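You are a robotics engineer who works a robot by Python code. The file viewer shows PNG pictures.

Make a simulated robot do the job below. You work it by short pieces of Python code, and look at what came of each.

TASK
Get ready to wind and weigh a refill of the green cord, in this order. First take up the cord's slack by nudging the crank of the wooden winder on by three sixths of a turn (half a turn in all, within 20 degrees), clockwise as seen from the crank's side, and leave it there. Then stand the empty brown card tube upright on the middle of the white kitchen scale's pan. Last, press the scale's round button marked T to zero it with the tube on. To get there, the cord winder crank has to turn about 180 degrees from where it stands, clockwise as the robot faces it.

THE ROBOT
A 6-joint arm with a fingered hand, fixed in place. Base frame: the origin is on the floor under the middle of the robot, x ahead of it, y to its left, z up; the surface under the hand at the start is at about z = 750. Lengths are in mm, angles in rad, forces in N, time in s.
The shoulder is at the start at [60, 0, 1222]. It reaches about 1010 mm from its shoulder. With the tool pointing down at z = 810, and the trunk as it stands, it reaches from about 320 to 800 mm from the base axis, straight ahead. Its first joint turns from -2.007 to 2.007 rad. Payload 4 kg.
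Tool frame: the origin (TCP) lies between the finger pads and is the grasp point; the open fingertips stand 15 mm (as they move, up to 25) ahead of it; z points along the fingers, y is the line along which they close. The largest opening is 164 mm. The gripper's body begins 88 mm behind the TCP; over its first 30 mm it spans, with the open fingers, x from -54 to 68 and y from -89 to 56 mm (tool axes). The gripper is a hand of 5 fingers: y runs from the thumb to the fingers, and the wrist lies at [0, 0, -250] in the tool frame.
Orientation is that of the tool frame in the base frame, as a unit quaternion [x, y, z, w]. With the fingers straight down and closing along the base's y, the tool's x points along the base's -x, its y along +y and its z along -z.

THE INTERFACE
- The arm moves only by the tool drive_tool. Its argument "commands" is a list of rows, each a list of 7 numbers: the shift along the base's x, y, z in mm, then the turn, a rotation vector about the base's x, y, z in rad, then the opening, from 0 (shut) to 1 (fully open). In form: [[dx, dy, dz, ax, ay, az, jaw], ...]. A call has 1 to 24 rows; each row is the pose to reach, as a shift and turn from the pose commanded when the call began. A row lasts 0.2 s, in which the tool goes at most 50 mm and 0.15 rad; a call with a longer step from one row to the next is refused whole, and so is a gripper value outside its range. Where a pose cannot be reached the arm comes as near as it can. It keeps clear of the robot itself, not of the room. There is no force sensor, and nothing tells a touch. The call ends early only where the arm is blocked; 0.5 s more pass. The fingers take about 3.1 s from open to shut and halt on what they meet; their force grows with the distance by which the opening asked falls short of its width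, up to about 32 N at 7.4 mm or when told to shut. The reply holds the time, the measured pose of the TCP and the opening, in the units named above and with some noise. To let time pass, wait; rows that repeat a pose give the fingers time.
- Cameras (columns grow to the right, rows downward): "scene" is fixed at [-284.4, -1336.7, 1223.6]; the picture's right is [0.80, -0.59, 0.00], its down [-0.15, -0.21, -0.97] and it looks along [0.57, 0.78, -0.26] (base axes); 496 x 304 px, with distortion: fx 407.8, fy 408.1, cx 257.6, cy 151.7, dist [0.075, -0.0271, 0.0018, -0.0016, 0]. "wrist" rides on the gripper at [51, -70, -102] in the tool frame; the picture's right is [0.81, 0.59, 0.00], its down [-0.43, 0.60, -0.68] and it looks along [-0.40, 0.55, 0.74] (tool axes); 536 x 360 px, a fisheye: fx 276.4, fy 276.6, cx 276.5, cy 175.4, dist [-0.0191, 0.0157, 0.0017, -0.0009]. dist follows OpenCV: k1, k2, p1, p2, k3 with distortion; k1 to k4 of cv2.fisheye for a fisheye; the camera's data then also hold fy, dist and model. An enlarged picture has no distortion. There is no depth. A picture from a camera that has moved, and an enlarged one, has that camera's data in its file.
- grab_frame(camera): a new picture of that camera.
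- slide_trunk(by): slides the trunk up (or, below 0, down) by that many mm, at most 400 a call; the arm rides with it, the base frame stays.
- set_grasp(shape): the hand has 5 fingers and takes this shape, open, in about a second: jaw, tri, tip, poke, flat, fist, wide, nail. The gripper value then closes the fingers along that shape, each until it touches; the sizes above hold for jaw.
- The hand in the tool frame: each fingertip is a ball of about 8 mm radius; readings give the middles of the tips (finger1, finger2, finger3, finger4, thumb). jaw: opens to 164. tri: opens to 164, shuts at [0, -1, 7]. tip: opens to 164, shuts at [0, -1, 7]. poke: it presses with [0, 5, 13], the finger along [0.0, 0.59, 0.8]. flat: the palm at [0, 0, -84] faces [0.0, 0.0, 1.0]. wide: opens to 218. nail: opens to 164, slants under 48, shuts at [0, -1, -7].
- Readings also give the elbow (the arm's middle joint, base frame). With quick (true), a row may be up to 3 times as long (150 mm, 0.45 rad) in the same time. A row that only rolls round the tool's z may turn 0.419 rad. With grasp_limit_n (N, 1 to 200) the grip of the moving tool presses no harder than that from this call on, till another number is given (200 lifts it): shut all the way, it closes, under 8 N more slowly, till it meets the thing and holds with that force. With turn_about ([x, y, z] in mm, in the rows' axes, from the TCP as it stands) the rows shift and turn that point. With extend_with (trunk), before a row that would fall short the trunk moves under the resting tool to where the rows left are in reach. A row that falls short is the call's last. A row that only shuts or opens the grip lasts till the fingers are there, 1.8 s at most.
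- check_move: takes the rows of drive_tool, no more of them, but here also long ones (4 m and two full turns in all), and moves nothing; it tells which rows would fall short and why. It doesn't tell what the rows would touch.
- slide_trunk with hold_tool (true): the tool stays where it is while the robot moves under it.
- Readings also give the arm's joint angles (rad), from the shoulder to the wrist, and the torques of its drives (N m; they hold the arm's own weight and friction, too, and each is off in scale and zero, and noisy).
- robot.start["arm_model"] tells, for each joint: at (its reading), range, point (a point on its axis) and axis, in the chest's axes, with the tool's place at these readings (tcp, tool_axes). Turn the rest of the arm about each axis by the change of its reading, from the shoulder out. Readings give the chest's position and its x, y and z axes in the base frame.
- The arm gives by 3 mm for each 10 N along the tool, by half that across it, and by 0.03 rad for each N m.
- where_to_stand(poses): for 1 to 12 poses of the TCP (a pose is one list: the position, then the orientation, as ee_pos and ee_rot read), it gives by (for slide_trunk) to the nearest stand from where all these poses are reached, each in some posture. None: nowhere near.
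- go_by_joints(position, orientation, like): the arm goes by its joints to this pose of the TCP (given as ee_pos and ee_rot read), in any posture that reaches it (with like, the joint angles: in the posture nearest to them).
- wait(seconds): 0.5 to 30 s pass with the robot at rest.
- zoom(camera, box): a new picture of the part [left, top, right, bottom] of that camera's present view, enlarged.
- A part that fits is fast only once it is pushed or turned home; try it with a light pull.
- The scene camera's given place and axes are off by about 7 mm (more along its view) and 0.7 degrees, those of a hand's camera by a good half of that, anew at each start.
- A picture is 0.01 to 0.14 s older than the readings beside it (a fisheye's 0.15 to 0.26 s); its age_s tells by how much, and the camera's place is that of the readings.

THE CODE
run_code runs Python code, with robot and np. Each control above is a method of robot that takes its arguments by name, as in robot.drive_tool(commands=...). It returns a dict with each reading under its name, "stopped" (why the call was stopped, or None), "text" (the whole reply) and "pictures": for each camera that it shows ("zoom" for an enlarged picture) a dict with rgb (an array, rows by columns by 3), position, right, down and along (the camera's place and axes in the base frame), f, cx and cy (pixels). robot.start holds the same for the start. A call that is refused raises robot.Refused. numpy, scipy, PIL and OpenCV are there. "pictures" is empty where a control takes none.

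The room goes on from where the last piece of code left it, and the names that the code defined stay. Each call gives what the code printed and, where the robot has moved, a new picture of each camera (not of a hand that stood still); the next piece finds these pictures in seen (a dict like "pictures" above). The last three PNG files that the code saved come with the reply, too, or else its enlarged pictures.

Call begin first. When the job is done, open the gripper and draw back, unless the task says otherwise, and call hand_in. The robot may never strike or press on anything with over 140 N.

Request:
begin()

```text
The code runs in /workdir/runs/start0.
t: 0.0
ee_pos: [577.6, -132.4, 1107.7]
ee_rot: [0.0, 1.0, 0.0, -0.002]
opening: 163.9
shape: jaw
fingertips: [[85.5, -28.1, 7.2], [52.4, 73.6, 6.9], [-52.7, 73.6, 6.8], [-85.4, -28.3, 6.8], [0.2, -90.4, 6.7]]
joint angles: [0.251, 0.379, 0.0, 1.737, 0.0, 1.026, -1.824]
joint torques: [0.46, -20.15, 0.5, -8.83, 0.06, -0.01, -0.1]
elbow: [220.5, -41.2, 1536.6]
trunk travel left (down, up): [-750.0, 240.0]
chest position: [2.3, 0.3, 1222.0]
chest axes: [[1.0, 0.0002, -0.0014], [-0.0002, 1.0, -0.0004], [0.0014, 0.0004, 1.0]]
at 0 s; pictures: scene, wrist
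```

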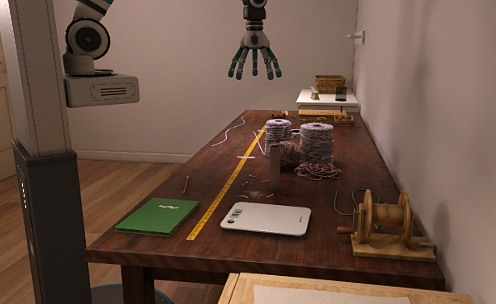

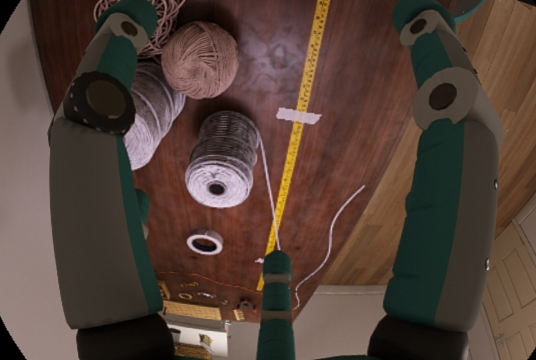

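```python
print(robot.start.keys())
print(robot.start['arm_model'])
for k,v in robot.start['pictures'].items():
    print(k,{a:b for a,b in v.items() if a!='rgb'})
from PIL import Image
import cv2
def save(p,name):
    Image.fromarray(p['rgb']).save(name)
z1=robot.zoom(camera='scene',box=[320,170,450,280]); save(z1['pictures']['zoom'],'a.png')
z2=robot.zoom(camera='scene',box=[210,130,340,245]); save(z2['pictures']['zoom'],'b.png')
z3=robot.zoom(camera='scene',box=[80,80,460,304]); save(z3['pictures']['zoom'],'c.png')
print({a:b for a,b in z1['pictures']['zoom'].items() if a!='rgb'}, z1['pictures']['zoom']['rgb'].shape)
```

```text
dict_keys(['stopped', 'text', 't', 'ee_pos', 'ee_rot', 'opening', 'shape', 'fingertips', 'joint angles', 'joint torques', 'elbow', 'trunk travel left (down, up)', 'chest position', 'chest axes', 'pictures', 'arm_model'])
{'at': [0.25203, 0.37821, 0.0, 1.73695, 0.0, 1.0259, -1.82317], 'range': [[-1.95477, 1.95477], [-0.31416, 2.70526], [0.0, 0.0], [0.03491, 2.56563], [-2.86234, 2.86234], [-1.41372, 1.41372], [-3.00197, 3.00197]], 'point': [[58.4, -0.4, -99.6], [58.3, -0.4, 0.4], [96.0, -10.2, 98.8], [219.0, -42.1, 314.1], [345.8, -74.7, 280.6], [573.7, -133.3, 138.5], [573.8, -133.3, 68.5]], 'axis': [[0.0014, 0.0004, -1.0], [0.2494, 0.9684, 0.0007], [0.0, 0.0, 0.0], [0.2494, 0.9684, 0.0007], [0.8291, -0.2132, -0.5168], [0.2495, 0.9684, 0.0007], [0.0018, 0.0003, -1.0]], 'slides': [False, False, False, False, False, False, False], 'tcp': [574.1, -133.2, -111.5], 'tool_axes': [[-1.0, -0.0002, -0.0018], [-0.0002, 1.0, 0.0003], [0.0018, 0.0003, -1.0]]}
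scene {'position': array([ -284.4, -1336.7,  1223.6]), 'right': array([ 0.8043, -0.5943,  0.    ]), 'down': array([-0.1538, -0.2082, -0.9659]), 'along': array([ 0.574 ,  0.7769, -0.2589]), 'f': 407.8, 'cx': 257.6, 'cy': 151.7, 'fy': 408.1, 'dist': array([ 0.075 , -0.0271,  0.0018, -0.0016,  0.    ]), 'model': 'radial', 'age_s': 0.081}
wrist {'position': array([ 526.3, -202. , 1209.8]), 'right': array([-0.8087,  0.5882,  0.0009]), 'down': array([0.4339, 0.5956, 0.676 ]), 'along': array([ 0.3971,  0.5471, -0.7369]), 'f': 276.4, 'cx': 276.5, 'cy': 175.4, 'fy': 276.6, 'dist': array([-0.0191,  0.0157,  0.0017, -0.0009]), 'model': 'fisheye', 'age_s': 0.223}
{'position': array([ -284.4, -1336.7,  1223.6]), 'right': array([ 0.8043, -0.5943,  0.    ]), 'down': array([-0.1538, -0.2082, -0.9659]), 'along': array([ 0.574 ,  0.7769, -0.2589]), 'f': 1140.9, 'cx': -104.3, 'cy': -50.0, 'age_s': 0.081} (305, 496, 3)
at 0 s; pictures: a.png, b.png, c.png
```

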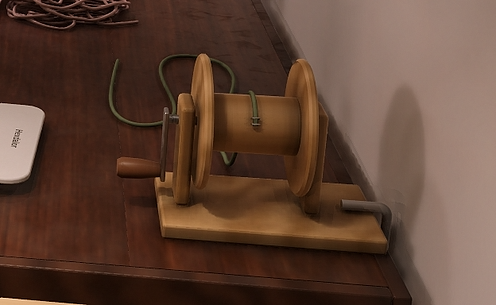

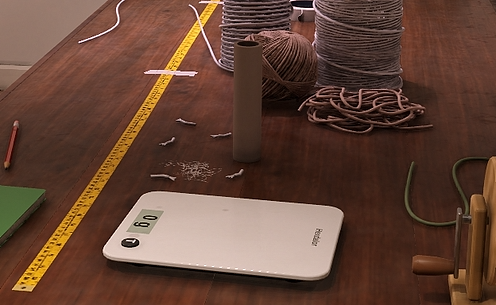

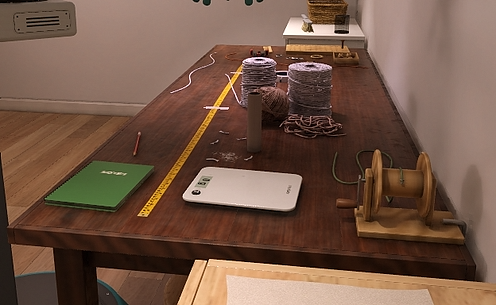

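```python
from scipy.spatial.transform import Rotation as R
def ray(p,u,v):
    f=p['f']; fy=p.get('fy',f)
    K=np.array([[f,0,p['cx']],[0,fy,p['cy']],[0,0,1.]])
    pt=np.array([[[u,v]]],float)
    m=p.get('model')
    if m=='fisheye':
        x=cv2.fisheye.undistortPoints(pt,K,np.array(p['dist'],float))[0,0]
    elif m=='radial':
        x=cv2.undistortPoints(pt,K,np.array(p['dist'],float))[0,0]
    else:
        x=np.array([(u-p['cx'])/f,(v-p['cy'])/fy])
    d=x[0]*np.array(p['right'])+x[1]*np.array(p['down'])+np.array(p['along'])
    return np.array(p['position'],float),d/np.linalg.norm(d)
def onz(p,u,v,z=750):
    o,d=ray(p,u,v); return o+d*(z-o[2])/d[2]
def proj(p,P):
    P=np.atleast_2d(np.array(P,float))-np.array(p['position'])
    c=np.stack([P@p['right'],P@p['down'],P@p['along']],1)
    f=p['f']; fy=p.get('fy',f)
    K=np.array([[f,0,p['cx']],[0,fy,p['cy']],[0,0,1.]])
    m=p.get('model')
    if m=='fisheye':
        return cv2.fisheye.projectPoints(c[:,None,:],np.zeros(3),np.zeros(3),K,np.array(p['dist'],float))[0][:,0]
    elif m=='radial':
        return cv2.projectPoints(c,np.zeros(3),np.zeros(3),K,np.array(p['dist'],float))[0][:,0]
    return np.stack([c[:,0]/c[:,2]*f+p['cx'],c[:,1]/c[:,2]*fy+p['cy']],1)
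def tri(obs):
    A=np.zeros((3,3));b=np.zeros(3)
    rs=[ray(*o) for o in obs]
    for o,d in rs:
        M=np.eye(3)-np.outer(d,d);A+=M;b+=M@o
    P=np.linalg.solve(A,b)
    return P,[float(np.linalg.norm(np.cross(P-o,d))) for o,d in rs]
np.set_printoptions(precision=1,suppress=True)
A=z1['pictures']['zoom'];B=z2['pictures']['zoom'];C=z3['pictures']['zoom']
for n,p,u,v,z in [('base fl',A,161,238,750),('base fr',A,388,255,750),('base bl',A,155,180,765),('base br',A,360,185,765),('table corner',A,411,300,750),
 ('tube bottom',B,247,160,750),('scale fl',B,102,258,765),('scale fr',B,328,280,765),('scale br',B,344,208,765),('scale bl',B,143,191,765),('T',B,130,243,768),('table corner',C,8,228,750),('table corner',C,476,265,750),('table far',C,190,45,750),('table far',C,365,50,750)]:
    print(n,onz(p,u,v,z))
```

```text
base fl [ 396.  -784.5  750. ]
base fr [ 521.5 -911.   750. ]
base bl [ 449.4 -730.3  765. ]
base br [ 586.7 -843.7  765. ]
table corner [ 474.8 -957.4  750. ]
tube bottom [ 518.9 -344.6  750. ]
scale fl [ 211.2 -504.   765. ]
scale fr [ 354.9 -668.1  765. ]
scale br [ 484.8 -553.2  765. ]
scale bl [ 337.8 -384.3  765. ]
T [ 248.  -496.8  768. ]
table corner [ -84.9 -389.3  750. ]
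table corner [ 478.8 -955.6  750. ]
table far [1280.7 1165.7  750. ]
table far [1924.9  487.5  750. ]
at 0 s; pictures: none, as the robot has not moved
```

```python
S=np.sqrt(.5)
U=np.array([S,-S,0]);V=np.array([S,S,0]);Z=np.array([0,0,1.])
def W(u,v,z): return u*U+v*V+z*Z
def T(P): P=np.array(P,float); return np.array([P@U,P@V,P[2]])
st={'p':np.array(robot.start['ee_pos'],float),'R':R.from_quat(robot.start['ee_rot']),'jaw':1.0,'last':robot.start}
st['R']=R.from_quat([0,1,0,0])
def show(r):
    p=np.array(r['ee_pos']);Rm=R.from_quat(r['ee_rot'])
    print('t',r['t'],'pos',p,'uvz',T(p),'err',p-st['p'],'roterr(deg)',np.degrees((Rm*st['R'].inv()).as_rotvec()),'open',r['opening'],'stopped',r['stopped'])
    print('   joints',r['joint angles'],'tq',r['joint torques'],'elbow',r['elbow'],'chest',r['chest position'])
def rows_for(poses):
    return [list(map(float,np.r_[p-st['p'],(Rr*st['R'].inv()).as_rotvec(),j])) for p,Rr,j in poses]
def drive(poses,verbose=True,**kw):
    r=None
    for i in range(0,len(poses),24):
        ch=poses[i:i+24]
        r=robot.drive_tool(commands=rows_for(ch),**kw)
        st['p'],st['R'],st['jaw']=np.array(ch[-1][0],float),ch[-1][1],ch[-1][2]
        st['last']=r
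        bad=r['stopped'] or np.linalg.norm(np.array(r['ee_pos'])-st['p'])>10
        if bad:
            show(r);print(r['text']);
            st['p']=np.array(r['ee_pos'],float);st['R']=R.from_quat(r['ee_rot'])
            raise RuntimeError('stopped')
    if verbose: show(r)
    return r
def line(p=None,Rr=None,jaw=None,step=35,astep=0.11,p0=None,R0=None):
    p0=st['p'] if p0 is None else p0; R0=st['R'] if R0 is None else R0
    p=p0 if p is None else np.array(p,float); Rr=R0 if Rr is None else Rr; jaw=st['jaw'] if jaw is None else jaw
    rv=(Rr*R0.inv()).as_rotvec()
    n=int(max(1,np.ceil(np.linalg.norm(p-p0)/step),np.ceil(np.linalg.norm(rv)/astep)))
    return [(p0+(p-p0)*k/n,R.from_rotvec(rv*k/n)*R0,jaw) for k in range(1,n+1)]
def move(p=None,Rr=None,jaw=None,step=35,astep=0.11,**kw):
    return drive(line(p,Rr,jaw,step,astep),**kw)
def check(poses):
    r=robot.check_move(commands=rows_for(poses)); print(r['text']); return r
def down(yaw): return R.from_euler('z',yaw,degrees=True)*R.from_quat([0,1,0,0])
def grab(cam='wrist'):
    return robot.grab_frame(camera=cam)['pictures'][cam]
def zoom(cam,box,name=None):
    p=robot.zoom(camera=cam,box=box)['pictures']['zoom']
    if name: save(p,name)
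    return p
check([(W(630,-200,1080),down(-100),1.0)])
r=move(W(630,-200,1080),down(-100))
print(r['text'])
```

```text
every row is in reach
fingertips at the last pose, as now bent (base frame): [[290.0, -499.0, 1074.0], [384.0, -548.0, 1074.0], [365.0, -652.0, 1074.0], [260.0, -666.0, 1074.0], [214.0, -572.0, 1074.0]]
t 4.3 pos [ 301.3 -587.5 1083.5] uvz [ 628.5 -202.4 1083.5] err [-2.8 -0.6  3.5] roterr(deg) [0.  0.2 0.2] open 163.9 stopped None
   joints [1.18, 0.679, 0.0, 1.333, -0.002, 1.127, -1.009] tq [-0.08, -24.23, 0.75, -9.28, 0.0, 0.02, -0.12] elbow [158.1, -233.4, 1472.3] chest [1.3, -1.4, 1222.0]
t: 4.3
ee_pos: [301.3, -587.5, 1083.5]
ee_rot: [0.765, 0.644, -0.001, -0.001]
opening: 163.9
shape: jaw
fingertips: [[85.5, -28.1, 7.2], [52.4, 73.6, 6.9], [-52.7, 73.6, 6.8], [-85.4, -28.3, 6.8], [0.2, -90.4, 6.7]]
joint angles: [1.18, 0.679, 0.0, 1.333, -0.002, 1.127, -1.009]
joint torques: [-0.08, -24.23, 0.75, -9.28, 0.0, 0.02, -0.12]
elbow: [158.1, -233.4, 1472.3]
joints allow a turn about the tool's z of: [4.014, -1.92]
trunk travel left (down, up): [-750.0, 240.0]
chest position: [1.3, -1.4, 1222.0]
chest axes: [[1.0, 0.0, -0.0006], [0.0, 1.0, 0.0013], [0.0006, -0.0013, 1.0]]
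at 4 s; pictures: scene, wrist
```

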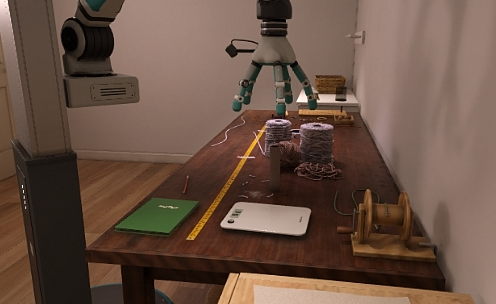

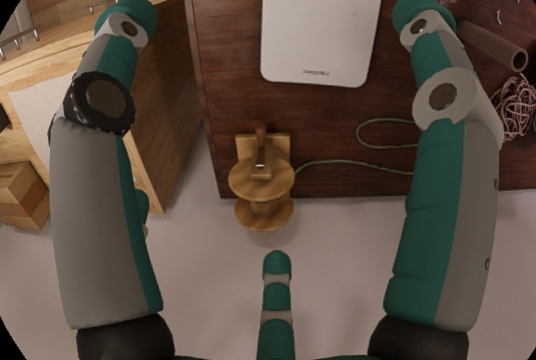

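```python
w1=seen['wrist']
wz1=zoom('wrist',[200,110,330,240],'a.png')
sz1=zoom('scene',[330,185,400,250],'b.png')
wz1b=zoom('wrist',[230,0,420,110],'c.png')
print({a:b for a,b in wz1.items() if a!='rgb'})
```

```text
{'position': array([ 240.1, -526. , 1183.9]), 'right': array([ 0.7,  0.7, -0. ]), 'down': array([ 0.5, -0.5,  0.7]), 'along': array([ 0.5, -0.5, -0.7]), 'f': 1087.5, 'cx': 316.6, 'cy': 269.3, 'age_s': 0.225}
at 4 s; pictures: a.png, b.png, c.png
```

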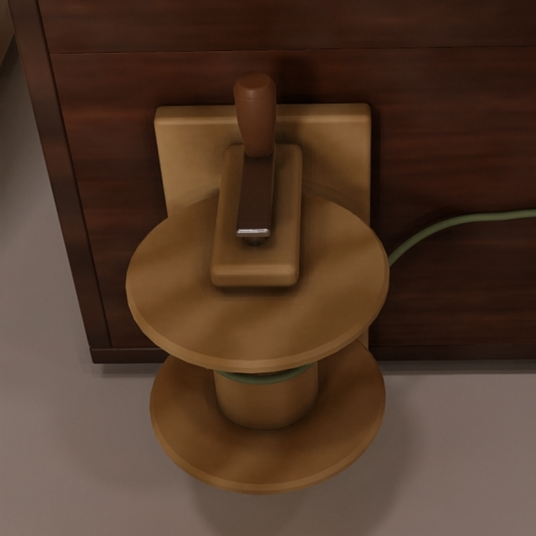

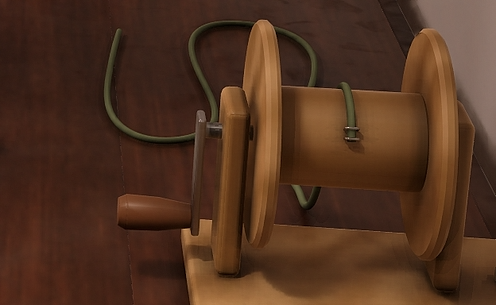

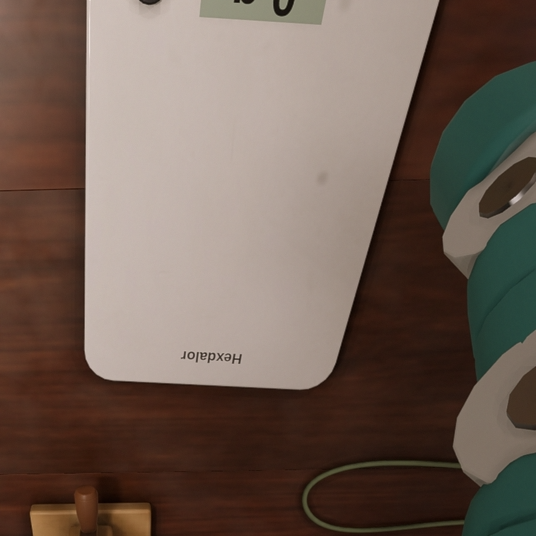

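```python
for n,a,b in [('tip',(255,84),(119,212)),('crank top',(253,232),(200,111)),('handle root',(258,145),(191,215)),('post top',(256,275),(233,89))]:
    P,e=tri([(wz1,*a),(sz1,*b)]);print(n,T(P),e)
r=move(W(700,-100,1000),down(-130))
w2=grab()
c=proj(w2,W(850,-240,830))[0];print(c)
```

```text
tip [ 797.8 -233.3  790.1] [1.5000605973029533, 1.50006059730286]
crank top [ 833.8 -233.4  846.6] [2.5820603099661676, 2.58206030996642]
handle root [ 832.1 -233.5  789.9] [3.2864315997247857, 3.2864315997247697]
post top [ 848.6 -232.3  858. ] [3.5057599956603154, 3.5057599956603767]
t 5.9 pos [ 422.8 -566.5  997.2] uvz [ 699.5 -101.6  997.2] err [-1.5 -0.8 -2.8] roterr(deg) [ 0.   0.3 -0.2] open 163.9 stopped None
   joints [1.002, 0.894, 0.0, 1.189, -0.002, 1.063, -0.302] tq [0.19, -27.41, 0.71, -9.39, 0.24, 0.0, -0.11] elbow [220.9, -254.7, 1414.4] chest [1.6, -1.4, 1222.0]
[250.3 197. ]
at 6 s; pictures: scene, wrist
```

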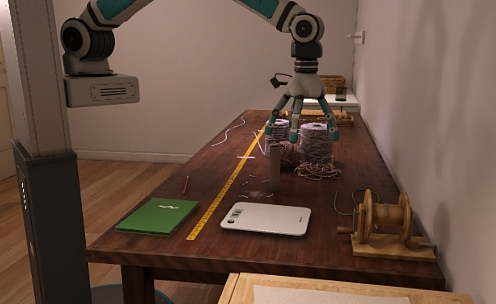

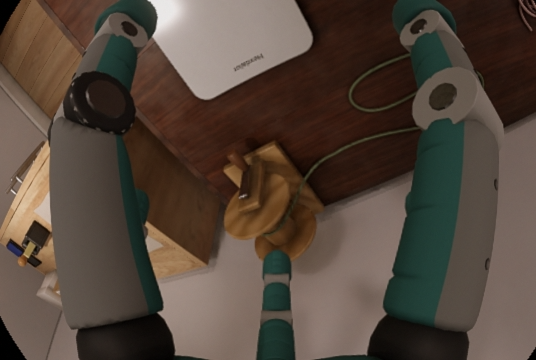

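```python
wz2=zoom('wrist',[205,130,315,240],'a.png')
r=move(W(760,-260,960),down(-85))
w3=grab()
c=proj(w3,W(850,-235,820))[0];print(c)
wz3=zoom('wrist',[c[0]-65,c[1]-65,c[0]+65,c[1]+65],'b.png')
```

```text
t 8.0 pos [ 362.  -701.1  963.8] uvz [ 751.7 -239.8  963.8] err [ 8.4 20.1  3.8] roterr(deg) [-0.2 -0.2 -5.6] open 163.9 stopped None
   joints [1.166, 1.408, 0.0, 0.319, 0.0, 1.408, -1.152] tq [0.48, -32.99, 0.17, -9.96, 0.07, 0.03, -0.12] elbow [198.2, -324.2, 1242.0] chest [1.6, -1.9, 1221.9]
t: 8.0
ee_pos: [362.0, -701.1, 963.8]
ee_rot: [0.711, 0.703, 0.0, 0.002]
opening: 163.9
shape: jaw
fingertips: [[85.5, -28.1, 7.2], [52.4, 73.6, 6.9], [-52.7, 73.6, 6.8], [-85.4, -28.3, 6.8], [0.2, -90.4, 6.7]]
joint angles: [1.166, 1.408, 0.0, 0.319, 0.0, 1.408, -1.152]
joint torques: [0.48, -32.99, 0.17, -9.96, 0.07, 0.03, -0.12]
elbow: [198.2, -324.2, 1242.0]
out of reach, approached as far as the arm can: row 8 (row 8: joint 5 at its end (1 is at the shoulder); short by 23.0 mm and 0.105 rad)
joints allow a turn about the tool's z of: [4.014, -1.745]
trunk travel left (down, up): [-750.0, 240.0]
chest position: [1.6, -1.9, 1221.9]
chest axes: [[1.0, 0.0, -0.0008], [0.0, 1.0, 0.0018], [0.0008, -0.0018, 1.0]]
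Traceback (most recent call last):
  File "code6", line 2, in <module>
    r=move(W(760,-260,960),down(-85))
  File "code3", line 35, in move
    return drive(line(p,Rr,jaw,step,astep),**kw)
  File "code3", line 25, in drive
    raise RuntimeError('stopped')
RuntimeError: stopped
at 8 s; pictures: scene, wrist, a.png
```

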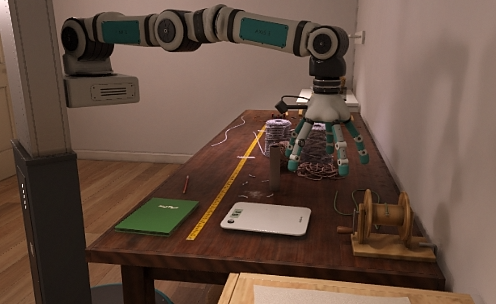

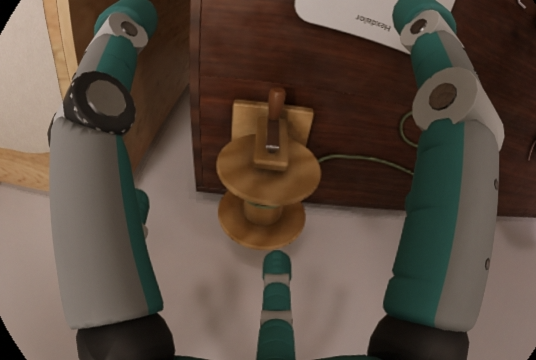

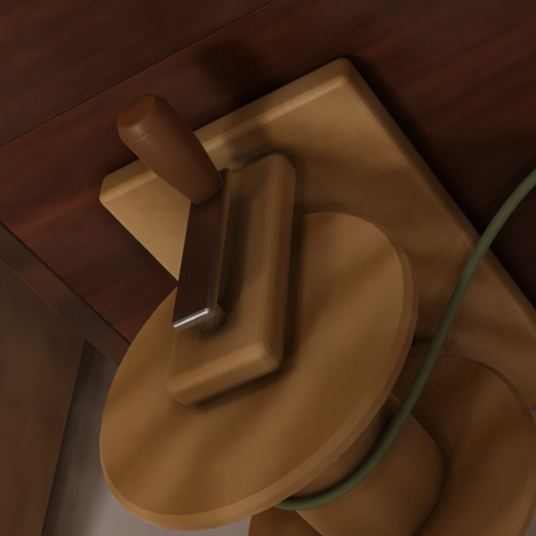

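```python
w3=grab()
wz3=zoom('wrist',[212,80,332,200],'b.png')
sc3=grab('scene')
sz3=zoom('scene',[260,60,390,190],'c.png')
```

```text
at 8 s; pictures: b.png, c.png
```

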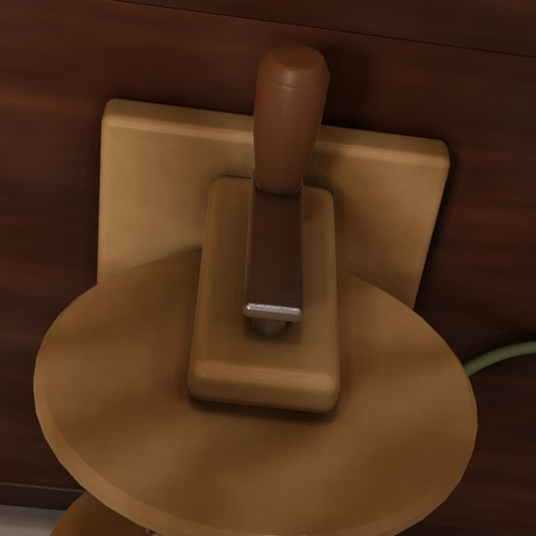

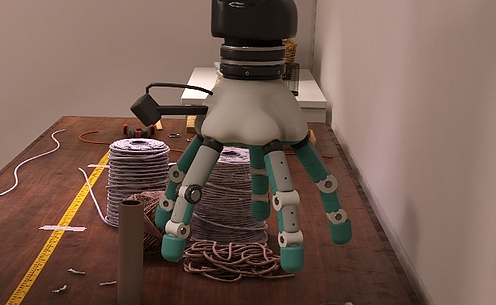

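```python
F={'crank top':[(253,232),(191,319),(273,310),(200,111)],
'tip':[(255,82),(137,109),(294,57),(118,212)],
'crank top L':[(237,232),(174,326),(245,307),None],
'crank top R':[(269,232),(208,311),(301,313),None],
'base L':[(156,112),(102,187),(106,107),None],
'base R':[(369,108),(346,61),(447,147),None],
}
for n,o in F.items():
    P,e=tri([(p,*x) for p,x in zip([wz1,wz2,wz3],o)]);print(n,T(P),np.array(e))
    if o[3]:
        print('   scene proj',proj(sz1,P),o[3]); P,e=tri([(p,*x) for p,x in zip([wz1,wz2,wz3,sz1],o)]);print('   all',T(P),np.array(e))
r=st['last'];Rm=R.from_quat(r['ee_rot']);tips=np.array(r['ee_pos'])+Rm.apply(r['fingertips'])
print(proj(sz3,tips))
```

```text
crank top [ 825.8 -233.8  850.7] [1.1 0.6 1.6]
   scene proj [[179.9 106. ]] (200, 111)
   all [ 831.1 -234.7  846.7] [1.1 2.5 3.4 5. ]
tip [ 790.1 -233.9  795.4] [1.6 0.3 1.8]
   scene proj [[101.4 203.4]] (118, 212)
   all [ 794.4 -234.7  790.5] [1.3 2.3 3.4 4.3]
crank top L [ 826.5 -240.3  849.8] [1.  0.6 1.6]
crank top R [ 825.1 -227.4  851.4] [1.2 0.5 1.6]
base L [ 826.8 -282.4  764.4] [0.5 1.1 1.6]
base R [ 826.  -184.1  763.2] [1.1 0.8 1.9]
[[157.6 227.5]
 [251.8 218.6]
 [329.3 241.1]
 [281.  269.1]
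 [164.8 258.1]]
at 8 s; pictures: none, as the robot has not moved
```

```python
r=move(W(620,-200,1000),down(-100))
ims=[]
for s in ['tri','tip','poke']:
    r=robot.set_grasp(shape=s);print(s,r['opening'],r['fingertips'])
    p=zoom('scene',[200,20,350,160]);ims.append(p['rgb'])
    ims.append(cv2.resize(grab()['rgb'],(454,ims[-1].shape[0])))
Image.fromarray(np.vstack([np.hstack(ims[i:i+2]) for i in (0,2,4)])).save('a.png')
print(r['text'])
```

```text
t 9.6 pos [ 295.6 -577.1  999.9] uvz [ 617.1 -199.1  999.9] err [-1.4  2.7 -0.1] roterr(deg) [-0.1  0.2 -0.2] open 163.9 stopped None
   joints [1.182, 0.752, 0.0, 1.436, -0.005, 0.951, -1.0] tq [0.21, -24.93, 0.99, -8.96, 0.06, 0.0, -0.11] elbow [161.3, -250.0, 1453.9] chest [1.2, -1.1, 1221.9]
tri 163.9 [[109.6, -35.7, -7.8], [52.4, 73.6, 6.9], [-52.7, 73.6, 6.8], [-109.4, -35.4, -7.6], [0.2, -90.4, 6.7]]
tip 163.7 [[113.2, -37.6, -10.9], [52.4, 73.6, 6.9], [-52.7, 73.6, 6.8], [-112.9, -37.1, -10.3], [0.2, -90.4, 6.7]]
poke 0.0 [[24.4, -8.6, -28.9], [13.7, 19.4, -30.1], [-14.6, 19.2, -29.6], [-25.2, -8.8, -30.0], [-0.3, 5.4, 3.5]]
t: 13.0
ee_pos: [296.7, -577.3, 999.6]
ee_rot: [0.767, 0.641, -0.002, -0.001]
opening: 0.0
shape: poke
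fingertips: [[24.4, -8.6, -28.9], [13.7, 19.4, -30.1], [-14.6, 19.2, -29.6], [-25.2, -8.8, -30.0], [-0.3, 5.4, 3.5]]
joint angles: [1.18, 0.752, 0.0, 1.435, -0.005, 0.955, -1.0]
joint torques: [-0.07, -25.1, 0.6, -9.58, 0.15, -0.01, -0.1]
elbow: [162.3, -246.6, 1452.4]
trunk travel left (down, up): [-750.0, 240.0]
chest position: [1.3, -1.5, 1222.0]
chest axes: [[1.0, 0.0, -0.0006], [0.0, 1.0, 0.0014], [0.0006, -0.0014, 1.0]]
at 13 s; pictures: scene, wrist, a.png
```

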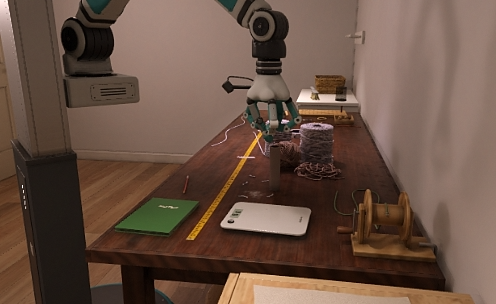

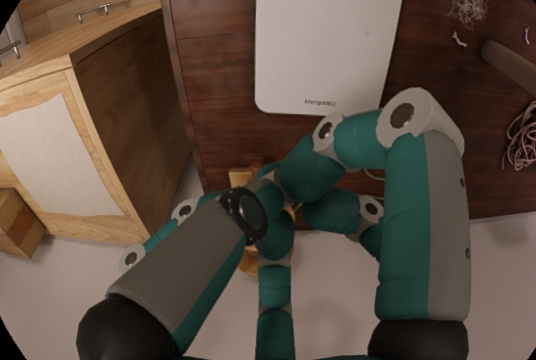

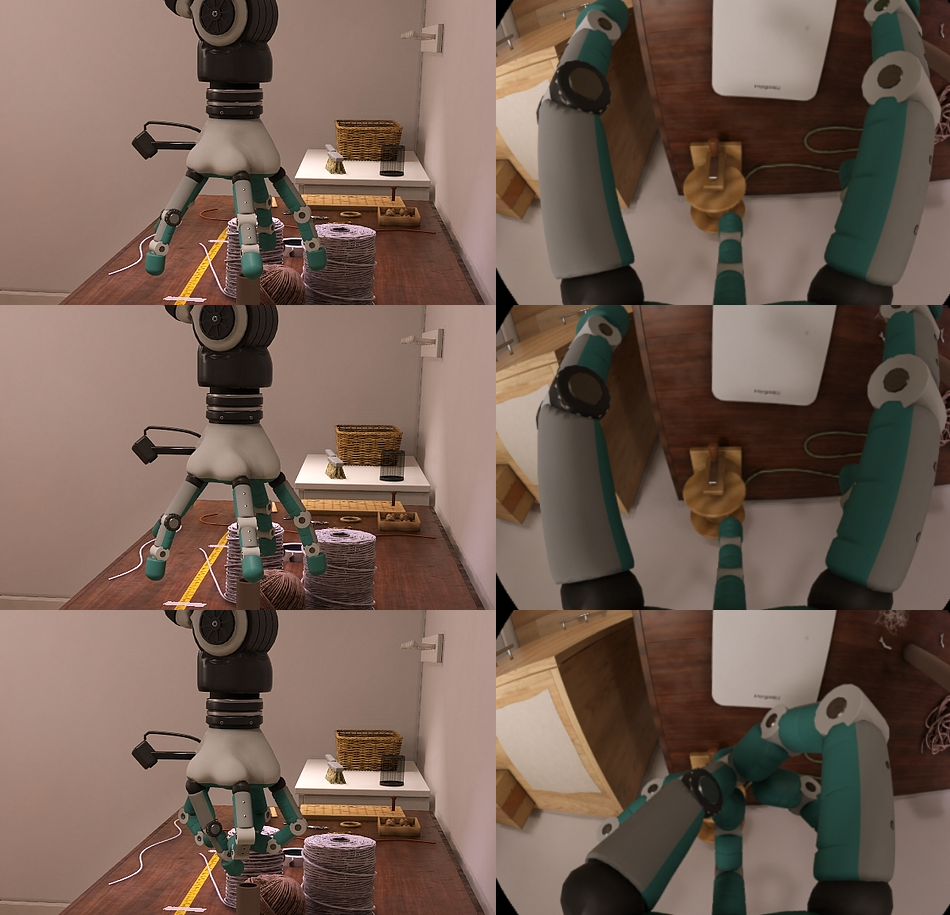

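```python
pk=zoom('scene',[215,55,315,150],'b.png')
r=robot.set_grasp(shape='jaw');st['jaw']=1.0
ims=[]
for j in [0.3,0.13]:
    r=drive([(st['p'],st['R'],j)]*2);print(r['opening'],r['fingertips'])
    p=zoom('scene',[215,55,315,150]);ims.append(p['rgb'])
    ims.append(cv2.resize(grab()['rgb'],(454,ims[-1].shape[0])))
Image.fromarray(np.vstack([np.hstack(ims[i:i+2]) for i in (0,2)])).save('a.png')
```

```text
t 16.8 pos [ 296.7 -577.4  999.5] uvz [ 618.1 -198.5  999.5] err [-0.3  2.4 -0.5] roterr(deg) [-0.1  0.2 -0.2] open 47.4 stopped None
   joints [1.18, 0.752, 0.0, 1.435, -0.005, 0.955, -1.0] tq [-0.01, -25.53, 0.52, -8.82, 0.06, 0.07, -0.19] elbow [162.3, -246.6, 1452.4] chest [1.3, -1.5, 1222.0]
47.4 [[26.5, -7.7, 5.4], [16.2, 22.3, 5.3], [-16.1, 22.2, 5.7], [-25.2, -8.1, 4.5], [0.7, -29.6, 6.2]]
t 18.2 pos [ 296.7 -577.3  999.5] uvz [ 618.  -198.4  999.5] err [-0.3  2.5 -0.5] roterr(deg) [-0.1  0.2 -0.2] open 21.8 stopped None
   joints [1.18, 0.752, 0.0, 1.435, -0.005, 0.955, -1.0] tq [0.18, -25.31, 0.73, -8.45, 0.06, 0.1, -0.15] elbow [162.3, -246.6, 1452.4] chest [1.3, -1.5, 1222.0]
21.8 [[15.1, -5.0, 4.8], [10.0, 12.5, 4.9], [-9.8, 12.9, 6.5], [-14.8, -5.3, 6.5], [-0.1, -18.2, 6.1]]
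at 18 s; pictures: scene, wrist, b.png, a.png
```

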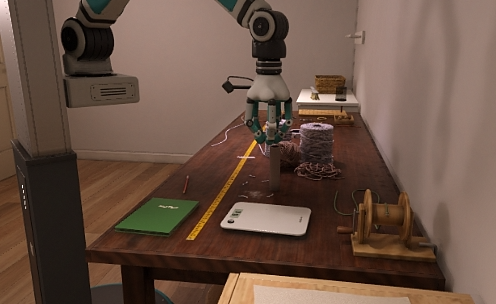

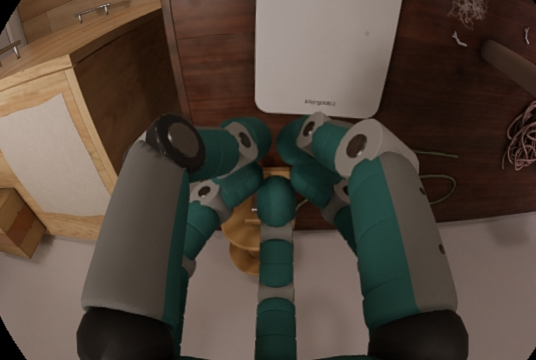

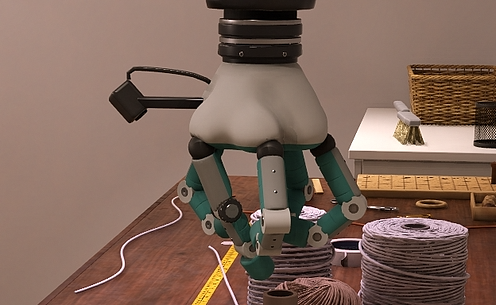

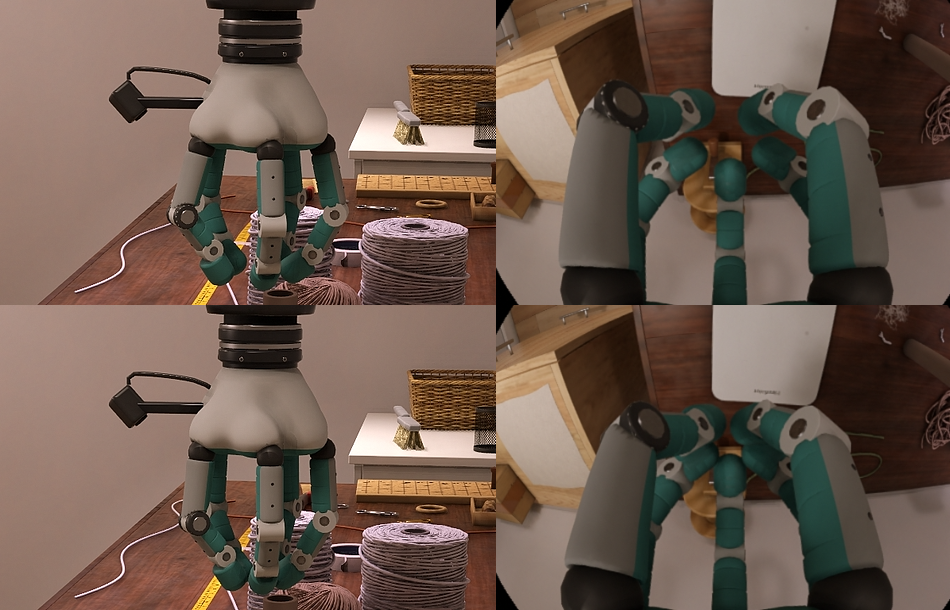

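```python
from scipy.optimize import least_squares
AM=robot.start['arm_model']
def fk(q,chest=np.array([1.3,-1.4,1222.])):
    Rm=np.eye(3);t=np.zeros(3);pts=[]
    for i in range(7):
        a=np.array(AM['axis'][i]);p=np.array(AM['point'][i])
        pts.append(Rm@p+t+chest)
        if i==2: continue
        Ri=R.from_rotvec(a/np.linalg.norm(a)*(q[i]-AM['at'][i])).as_matrix()
        t=t+Rm@(p-Ri@p);Rm=Rm@Ri
    return Rm@np.array(AM['tcp'])+t+chest,R.from_matrix(Rm@np.array(AM['tool_axes']).T),pts
def ik(p,Rr,q0,chest=np.array([1.3,-1.4,1222.])):
    idx=[0,1,3,4,5,6]
    def f(x):
        q=np.zeros(7);q[idx]=x;a,b,_=fk(q,chest);return np.r_[a-p,300*(b*Rr.inv()).as_rotvec()]
    s=least_squares(f,np.array(q0)[idx]);q=np.zeros(7);q[idx]=s.x;return q,np.linalg.norm(s.fun)
def along(tilt,roll=0,yaw=0):
    t=np.radians(tilt);z=np.cos(t)*U-np.sin(t)*Z;y=-(np.sin(t)*U+np.cos(t)*Z);x=np.cross(y,z)
    return R.from_euler('z',yaw,degrees=True)*R.from_matrix(np.stack([x,y,z],1))*R.from_euler('z',roll,degrees=True)
print(fk(st['last']['joint angles'])[0])
for roll in (0,-72):
    print('roll',roll,'cam',T(along(35,roll).apply([51,-70,-102])))
    for (u,v,z,t) in [(700,-234,900,40),(800,-234,793,40),(800,-192,817,20),(800,-186,841,12),(800,-234,889,10),(700,-234,889,10)]:
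        q,e=ik(W(u,v,z),along(t,roll),[1.1,1,0,1,0.5,-0.5,2.0])
        print((u,v,z,t),np.round(q,2).tolist(),round(e,2))
```

```text
[ 295.7 -577.  1001.7]
roll 0 cam [-43.4 -51.  115.8]
(700, -234, 900, 40) [1.32, 0.95, 0.0, 1.68, -0.97, -0.49, 3.69] 0.0
(800, -234, 793, 40) [1.24, 1.38, 0.0, 1.12, -1.12, -0.38, 3.93] 0.0
(800, -192, 817, 20) [1.21, 1.4, 0.0, 1.28, -0.56, -0.81, 3.4] 0.0
(800, -186, 841, 12) [1.2, 1.4, 0.0, 1.3, -0.5, -0.97, 3.35] 0.0
(800, -234, 889, 10) [1.28, 1.33, 0.0, 1.31, -0.6, -0.97, 3.42] 0.0
(700, -234, 889, 10) [1.38, 1.21, 0.0, 1.65, -0.64, -1.16, 3.31] 0.0
roll -72 cam [-43.3  50.8 116. ]
(700, -234, 900, 40) [1.32, 0.95, 0.0, 1.68, -0.97, -0.49, 2.43] 0.0
(800, -234, 793, 40) [1.24, 1.38, 0.0, 1.12, -1.12, -0.38, 2.67] 0.0
(800, -192, 817, 20) [1.21, 1.4, 0.0, 1.28, -0.56, -0.81, 2.14] 0.0
(800, -186, 841, 12) [1.2, 1.4, 0.0, 1.3, -0.5, -0.97, 2.09] 0.0
(800, -234, 889, 10) [1.28, 1.33, 0.0, 1.31, -0.6, -0.97, 2.16] 0.0
(700, -234, 889, 10) [1.38, 1.21, 0.0, 1.65, -0.64, -1.16, 2.05] 0.0
at 18 s; pictures: none, as the robot has not moved
```

```python
def gbj(p,Rr,like=None):
    kw={} if like is None else {'like':[float(x) for x in like]}
    r=robot.go_by_joints(position=[float(x) for x in p],orientation=[float(x) for x in Rr.as_quat()],**kw)
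    st['p']=np.array(p,float);st['R']=Rr;st['last']=r;show(r);return r
drive([(st['p'],st['R'],0.7)]*2)
p=W(660,-234,990);Rr=along(40,-72)
q,e=ik(p,Rr,[1.32,0.95,0,1.68,-0.97,-0.49,2.43]);print(q.tolist(),e)
r=gbj(p,Rr,q)
print(r['text'])
```

```text
t 20.4 pos [ 296.7 -577.3  999.5] uvz [ 618.  -198.4  999.5] err [-0.3  2.5 -0.5] roterr(deg) [-0.1  0.2 -0.2] open 113.5 stopped None
   joints [1.18, 0.752, 0.0, 1.435, -0.005, 0.955, -1.0] tq [0.4, -25.11, 0.51, -9.14, 0.17, -0.02, -0.07] elbow [162.3, -246.6, 1452.4] chest [1.3, -1.5, 1222.0]
[1.3592534111849872, 0.6902040154636968, 0.0, 1.87975045874493, -1.1353918135723684, -0.4755418221282575, 2.5787411302378573] 4.79908170056974e-13
t 26.1 pos [ 300.6 -632.6  990.4] uvz [ 659.9 -234.8  990.4] err [-0.6 -0.4  0.4] roterr(deg) [ 0.1  0.  -0.2] open 113.6 stopped None
   joints [1.361, 0.688, 0.0, 1.88, -1.141, -0.475, 2.587] tq [-0.05, -23.15, 0.39, -6.88, 0.46, -0.87, -0.13] elbow [111.3, -248.4, 1470.7] chest [0.8, -1.4, 1222.0]
t: 26.1
ee_pos: [300.6, -632.6, 990.4]
ee_rot: [0.772, -0.475, 0.41, 0.099]
opening: 113.6
shape: jaw
fingertips: [[61.9, -20.7, 7.6], [37.7, 52.8, 6.6], [-38.9, 51.9, 7.9], [-62.1, -20.4, 7.0], [-0.3, -65.4, 6.5]]
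joint angles: [1.361, 0.688, 0.0, 1.88, -1.141, -0.475, 2.587]
joint torques: [-0.05, -23.15, 0.39, -6.88, 0.46, -0.87, -0.13]
elbow: [111.3, -248.4, 1470.7]
trunk travel left (down, up): [-750.0, 240.0]
chest position: [0.8, -1.4, 1222.0]
chest axes: [[1.0, 0.0, -0.0002], [0.0, 1.0, 0.0013], [0.0002, -0.0013, 1.0]]
at 26 s; pictures: scene, wrist
```

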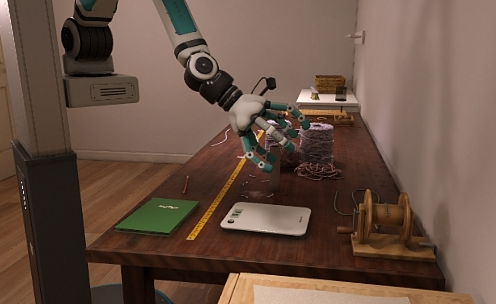

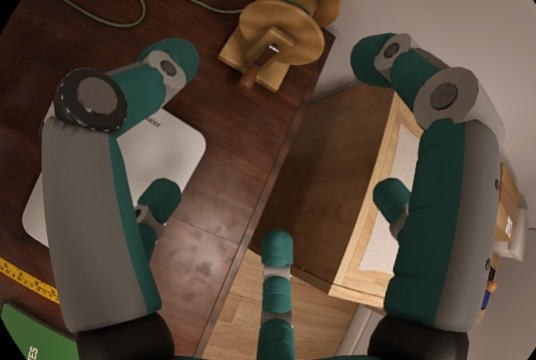

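```python
def zat(P,half,name=None,cam='wrist'):
    w=grab(cam);c=proj(w,P)[0];H,Wd=w['rgb'].shape[:2]
    x=np.clip(c[0],half,Wd-half);y=np.clip(c[1],half,H-half)
    return zoom(cam,[float(x-half),float(y-half),float(x+half),float(y+half)],name)
wz4=zat(W(825,-234,815),50,'a.png')
move(W(730,-215,900),along(15,-72));robot.wait(seconds=0.5)
wz5=zat(W(825,-234,815),65,'b.png')
move(W(735,-150,870),along(15,-72,-15));robot.wait(seconds=0.5)
wz6=zat(W(825,-234,815),65,'c.png')
```

```text
t 27.4 pos [ 363.5 -667.3  899.5] uvz [ 728.9 -214.8  899.5] err [-0.7  0.9 -0.5] roterr(deg) [0.3 0.  0.2] open 113.6 stopped None
   joints [1.309, 1.143, 0.0, 1.646, -0.613, -1.011, 2.094] tq [0.85, -26.64, -0.13, -5.79, 0.53, -1.43, -0.13] elbow [147.9, -326.7, 1333.5] chest [1.2, -1.9, 1222.0]
t 29.4 pos [ 415.9 -628.   870.6] uvz [ 738.1 -150.   870.6] err [ 2.2 -2.2  0.6] roterr(deg) [ 0.  -0.1  0.1] open 113.6 stopped None
   joints [1.061, 1.187, 0.0, 1.709, -0.016, -1.063, 1.89] tq [0.33, -26.02, 0.22, -4.69, 0.19, -1.32, -0.09] elbow [228.0, -297.3, 1318.3] chest [1.6, -1.4, 1222.0]
at 30 s; pictures: scene, wrist, a.png, b.png, c.png
```

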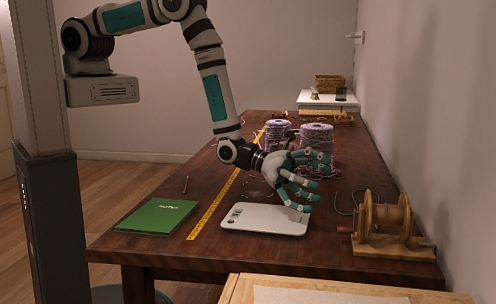

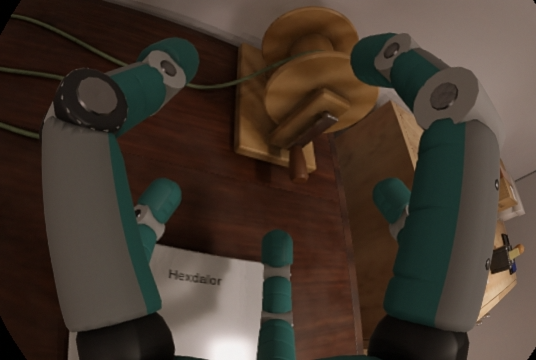

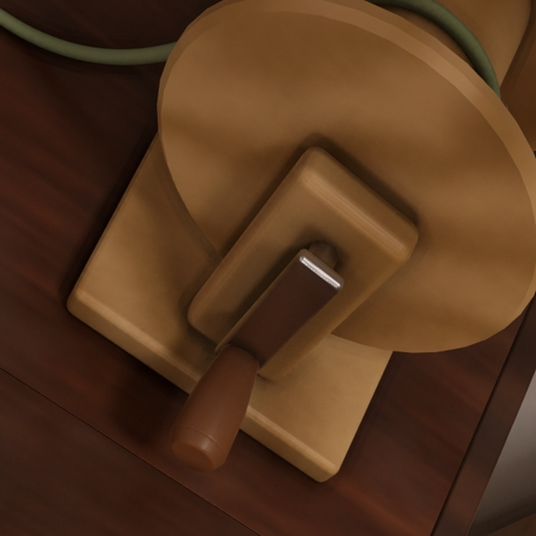

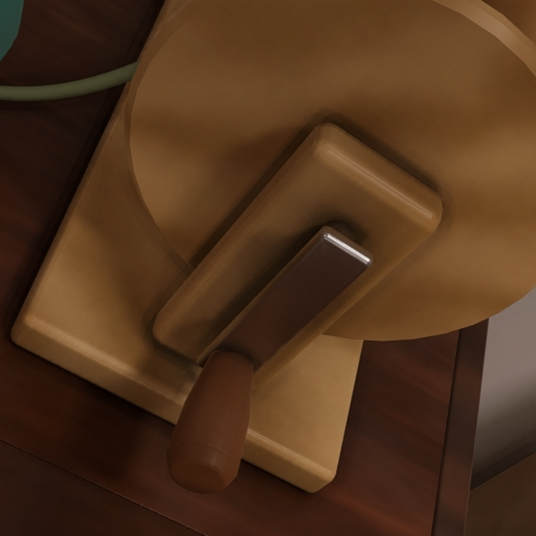

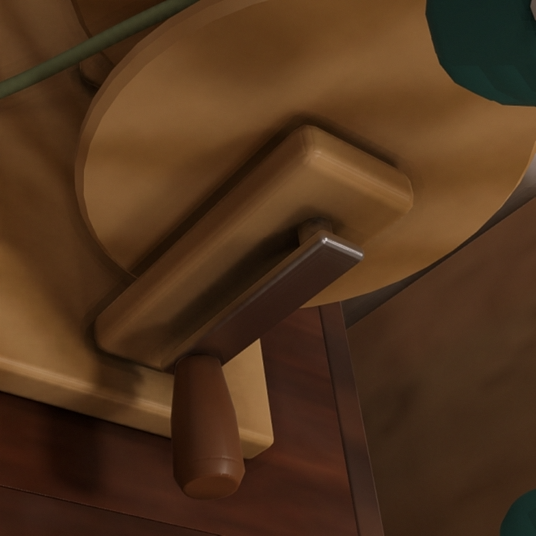

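```python
views=[wz1,wz2,wz3,wz4,wz5,wz6]
F={'crank top':[(253,232),(191,319),(273,310),(320,270),(348,249),(342,249)],
'tip':[(255,82),(137,109),(294,57),(194,457),(200,477),(211,486)],
'base L':[(156,112),(102,187),(106,107),(330,472),(325,478),(268,440)],
'base R':[(369,108),(346,61),(447,147),(74,293),(20,325),None],
}
def corr(p,x):
    M=np.stack([p['right'],p['down'],p['along']],1)
    M2=M@R.from_rotvec(x[3:6]).as_matrix()
    q=dict(p);q['position']=np.array(p['position'])+M@x[:3];q['right'],q['down'],q['along']=M2.T
    return q
OBS={n:[(p,*x) for p,x in zip(views,o) if x] for n,o in F.items()}
def ba(OBS):
    names=list(OBS)
    def f(x):
        res=[x[:3]/3.,x[3:6]/0.006]
        for i,n in enumerate(names):
            P=x[6+3*i:9+3*i]
            for p,u,v in OBS[n]:
                o,d=ray(corr(p,x[:6]),u,v);res.append(np.cross(P-o,d)/0.8)
        return np.concatenate(res)
    x0=np.r_[np.zeros(6),np.concatenate([tri(OBS[n])[0] for n in names])]
    s=least_squares(f,x0,x_scale=np.r_[1,1,1,.003,.003,.003,np.ones(len(x0)-6)])
    print('cam',s.x[:3],np.degrees(s.x[3:6]).round(2).tolist())
    for n in names:
        P,e=tri([(corr(p,s.x[:6]),u,v) for p,u,v in OBS[n]]);P0,e0=tri(OBS[n]);print(n,T(P),np.array(e),' raw',T(P0),np.array(e0))
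    return s.x[:6]
XW=ba(OBS)
```

```text
cam [-0.3 -4.3  4.4] [0.13, -0.31, 0.57]
crank top [ 824.9 -235.9  842. ] [1.8 0.9 0.1 1.  0.8 1.3]  raw [ 824.  -235.8  845.3] [6.3 5.5 3.6 3.6 5.9 5.7]
tip [ 788.2 -235.4  787.9] [2.1 0.3 0.5 0.9 0.8 0.7]  raw [ 785.9 -235.3  792.7] [6.7 5.4 3.4 4.3 6.  5.4]
base L [ 824.1 -283.5  759.7] [0.7 1.1 1.3 0.5 0.5 1.9]  raw [ 822.2 -283.3  764.7] [4.3 5.4 2.5 3.9 5.1 3.3]
base R [ 825.8 -186.1  756.6] [0.3 1.  1.8 1.5 1.2]  raw [ 824.3 -185.8  760.9] [4.3 3.8 1.5 3.1 6.2]
at 30 s; pictures: none, as the robot has not moved
```

```python
def onplane(p,u,v,n,c):
    o,d=ray(p,u,v);return o+d*(c-o@n)/(d@n)
for n,uv in [('crank top',(200,111)),('axle',(211,130)),('axle post',(221,131)),('handle root',(191,215)),('tip',(118,212)),('h top',(128,194)),('h bot',(128,230)),('crank bottom',(195,235)),('flange top',(262,20)),('flange bot',(256,247)),('f2 top',(428,29)),('f2 bot',(421,260))]:
    print(n,T(onplane(sz1,*uv,V,-235.5)))
def circ(u,v,z,r,n=72): return np.array([W(u,v+r*np.cos(a),z+r*np.sin(a)) for a in np.linspace(0,2*np.pi,n)])
def overlay(p,curves,x=None):
    q=p if x is None else corr(p,x)
    im=p['rgb'].copy()
    for c in curves:
        uv=proj(q,c)
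        if len(uv)==1: cv2.circle(im,tuple(int(round(a)) for a in uv[0]),3,(0,255,255),1,cv2.LINE_AA)
        else: cv2.polylines(im,[np.round(uv*8).astype(np.int32)],False,(0,255,0),1,cv2.LINE_AA,3)
    return im
# rim points of the near flange (front edge)
rim=[(wz1,[(129,280),(160,224),(330,204),(386,265),(350,332),(257,361),(170,337)]),
     (wz2,[(101,440),(150,325),(340,215),(402,270),(385,385),(290,482),(180,519)]),
     (wz4,[(161,120),(200,30),(300,5),(440,68),(525,170),(500,325),(430,351),(190,225)]),
     (wz5,[(132,130),(160,50),(160,235),(400,340),(500,314)]),
     (wz6,[(84,180),(120,85),(115,260),(380,290),(480,228)])]
def f(x):
    res=[]
    for p,pts in rim:
        q=corr(p,XW)
        for uv in pts:
            P=T(onplane(q,*uv,U,x[0]));res.append(np.hypot(P[1]-x[1],P[2]-x[2])-x[3])
    return np.array(res)
s=least_squares(f,[855,-235,833,55]);print(s.x,s.fun)
cur=[circ(*s.x),circ(825,s.x[1],s.x[2],45),circ(790,-235.4,788,8),W(825,s.x[1],s.x[2])[None]]
Image.fromarray(np.vstack([np.hstack([overlay(p,cur,XW) for p in (wz2,wz3)]),np.hstack([overlay(p,cur,XW) for p in (wz5,wz6)])])).save('a.png')
r=st['last'];w=grab();tips=np.array(r['ee_pos'])+R.from_quat(r['ee_rot']).apply(r['fingertips'])
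print(proj(w,tips),proj(corr(w,XW),tips))
```

```text
crank top [ 835.5 -235.5  849.3]
axle [ 841.4 -235.5  839.5]
axle post [ 846.3 -235.5  839.3]
handle root [ 834.5 -235.5  793. ]
tip [ 798.4 -235.5  792. ]
h top [ 802.9 -235.5  802.3]
h bot [ 803.9 -235.5  782.5]
crank bottom [ 837.1 -235.5  782.2]
flange top [ 862.1 -235.5  898.6]
flange bot [ 867.3 -235.5  777.8]
f2 top [ 939.8 -235.5  898.2]
f2 bot [ 947.2 -235.5  776.7]
[ 850.6 -235.7  836.3   54.6] [-0.2 -1.6 -3.9 -0.4  0.9  0.5 -1.6 -0.5 -3.8 -1.7 -0.8  2.9  1.4  0.
 -0.   0.1  0.1 -1.4 -1.1 -0.5  1.1  3.7 -1.  -1.5  1.7  1.6  1.8 -0.1
 -0.   1.2  2.6  0.5]
[[366.4  52.1]
 [381.9 181.6]
 [274.3 228.1]
 [168.4 180.3]
 [182.1  54. ]] [[371.6  56.8]
 [386.8 189. ]
 [276.8 236.4]
 [167.7 189.8]
 [178.6  60.8]]
at 30 s; pictures: a.png
```

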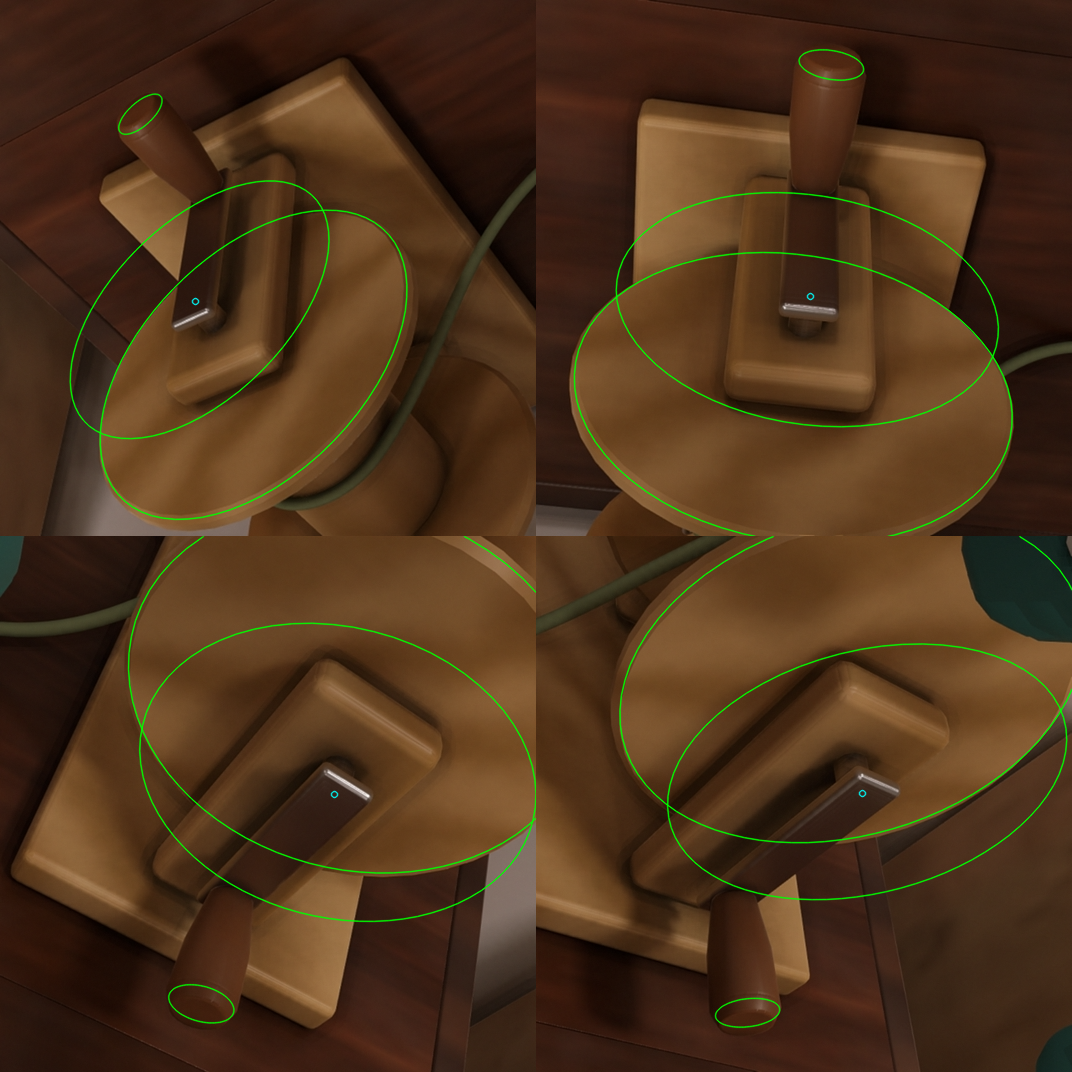

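```python
for z in (760,765,770):
    print(z,[T(onz(corr(wz1b,XW),*uv,z)) for uv in [(85,360),(108,381),(312,389),(335,370),(88,10),(437,5)]])
print([T(onz(corr(w2,XW),*uv,765)) for uv in [(196,95),(215,98),(308,55),(313,38)]])
w6=grab();print([T(onz(corr(w6,XW),*uv,765)) for uv in [(160,245),(250,260),(262,265)]])
wz7=zoom('wrist',[140,220,280,360],'a.png')
print(tri([(corr(wz1b,XW),211,357),(corr(w2,XW),248,64),(corr(w6,XW),195,278)]))
print(T(tri([(corr(wz1b,XW),211,357),(corr(w2,XW),248,64),(corr(w6,XW),195,278)])[0]))
```

```text
760 [array([ 703.3, -231.4,  760. ]), array([ 718.5, -216.1,  760. ]), array([728.2, -71.3, 760. ]), array([714.8, -57.8, 760. ]), array([ 530. , -218.4,  760. ]), array([532.8, -46.1, 760. ])]
765 [array([ 701.3, -231. ,  765. ]), array([ 716.4, -216. ,  765. ]), array([725.9, -72.8, 765. ]), array([712.8, -59.5, 765. ]), array([ 530.2, -218.2,  765. ]), array([532.9, -47.9, 765. ])]
770 [array([ 699.4, -230.7,  770. ]), array([ 714.2, -215.8,  770. ]), array([723.7, -74.4, 770. ]), array([710.7, -61.3, 770. ]), array([ 530.3, -218. ,  770. ]), array([533.1, -49.8, 770. ])]
[array([ 697.3, -230.7,  765. ]), array([ 715.9, -212. ,  765. ]), array([729.3, -79.5, 765. ]), array([713.1, -63.6, 765. ])]
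[array([ 720.8, -118.6,  765. ]), array([ 716. , -192.7,  765. ]), array([ 712.3, -204. ,  765. ])]
(array([ 391.5, -597.7,  769.3]), [0.4614868736634531, 1.15505125616778, 1.5743175743232714])
[ 699.5 -145.8  769.3]
at 30 s; pictures: a.png
```

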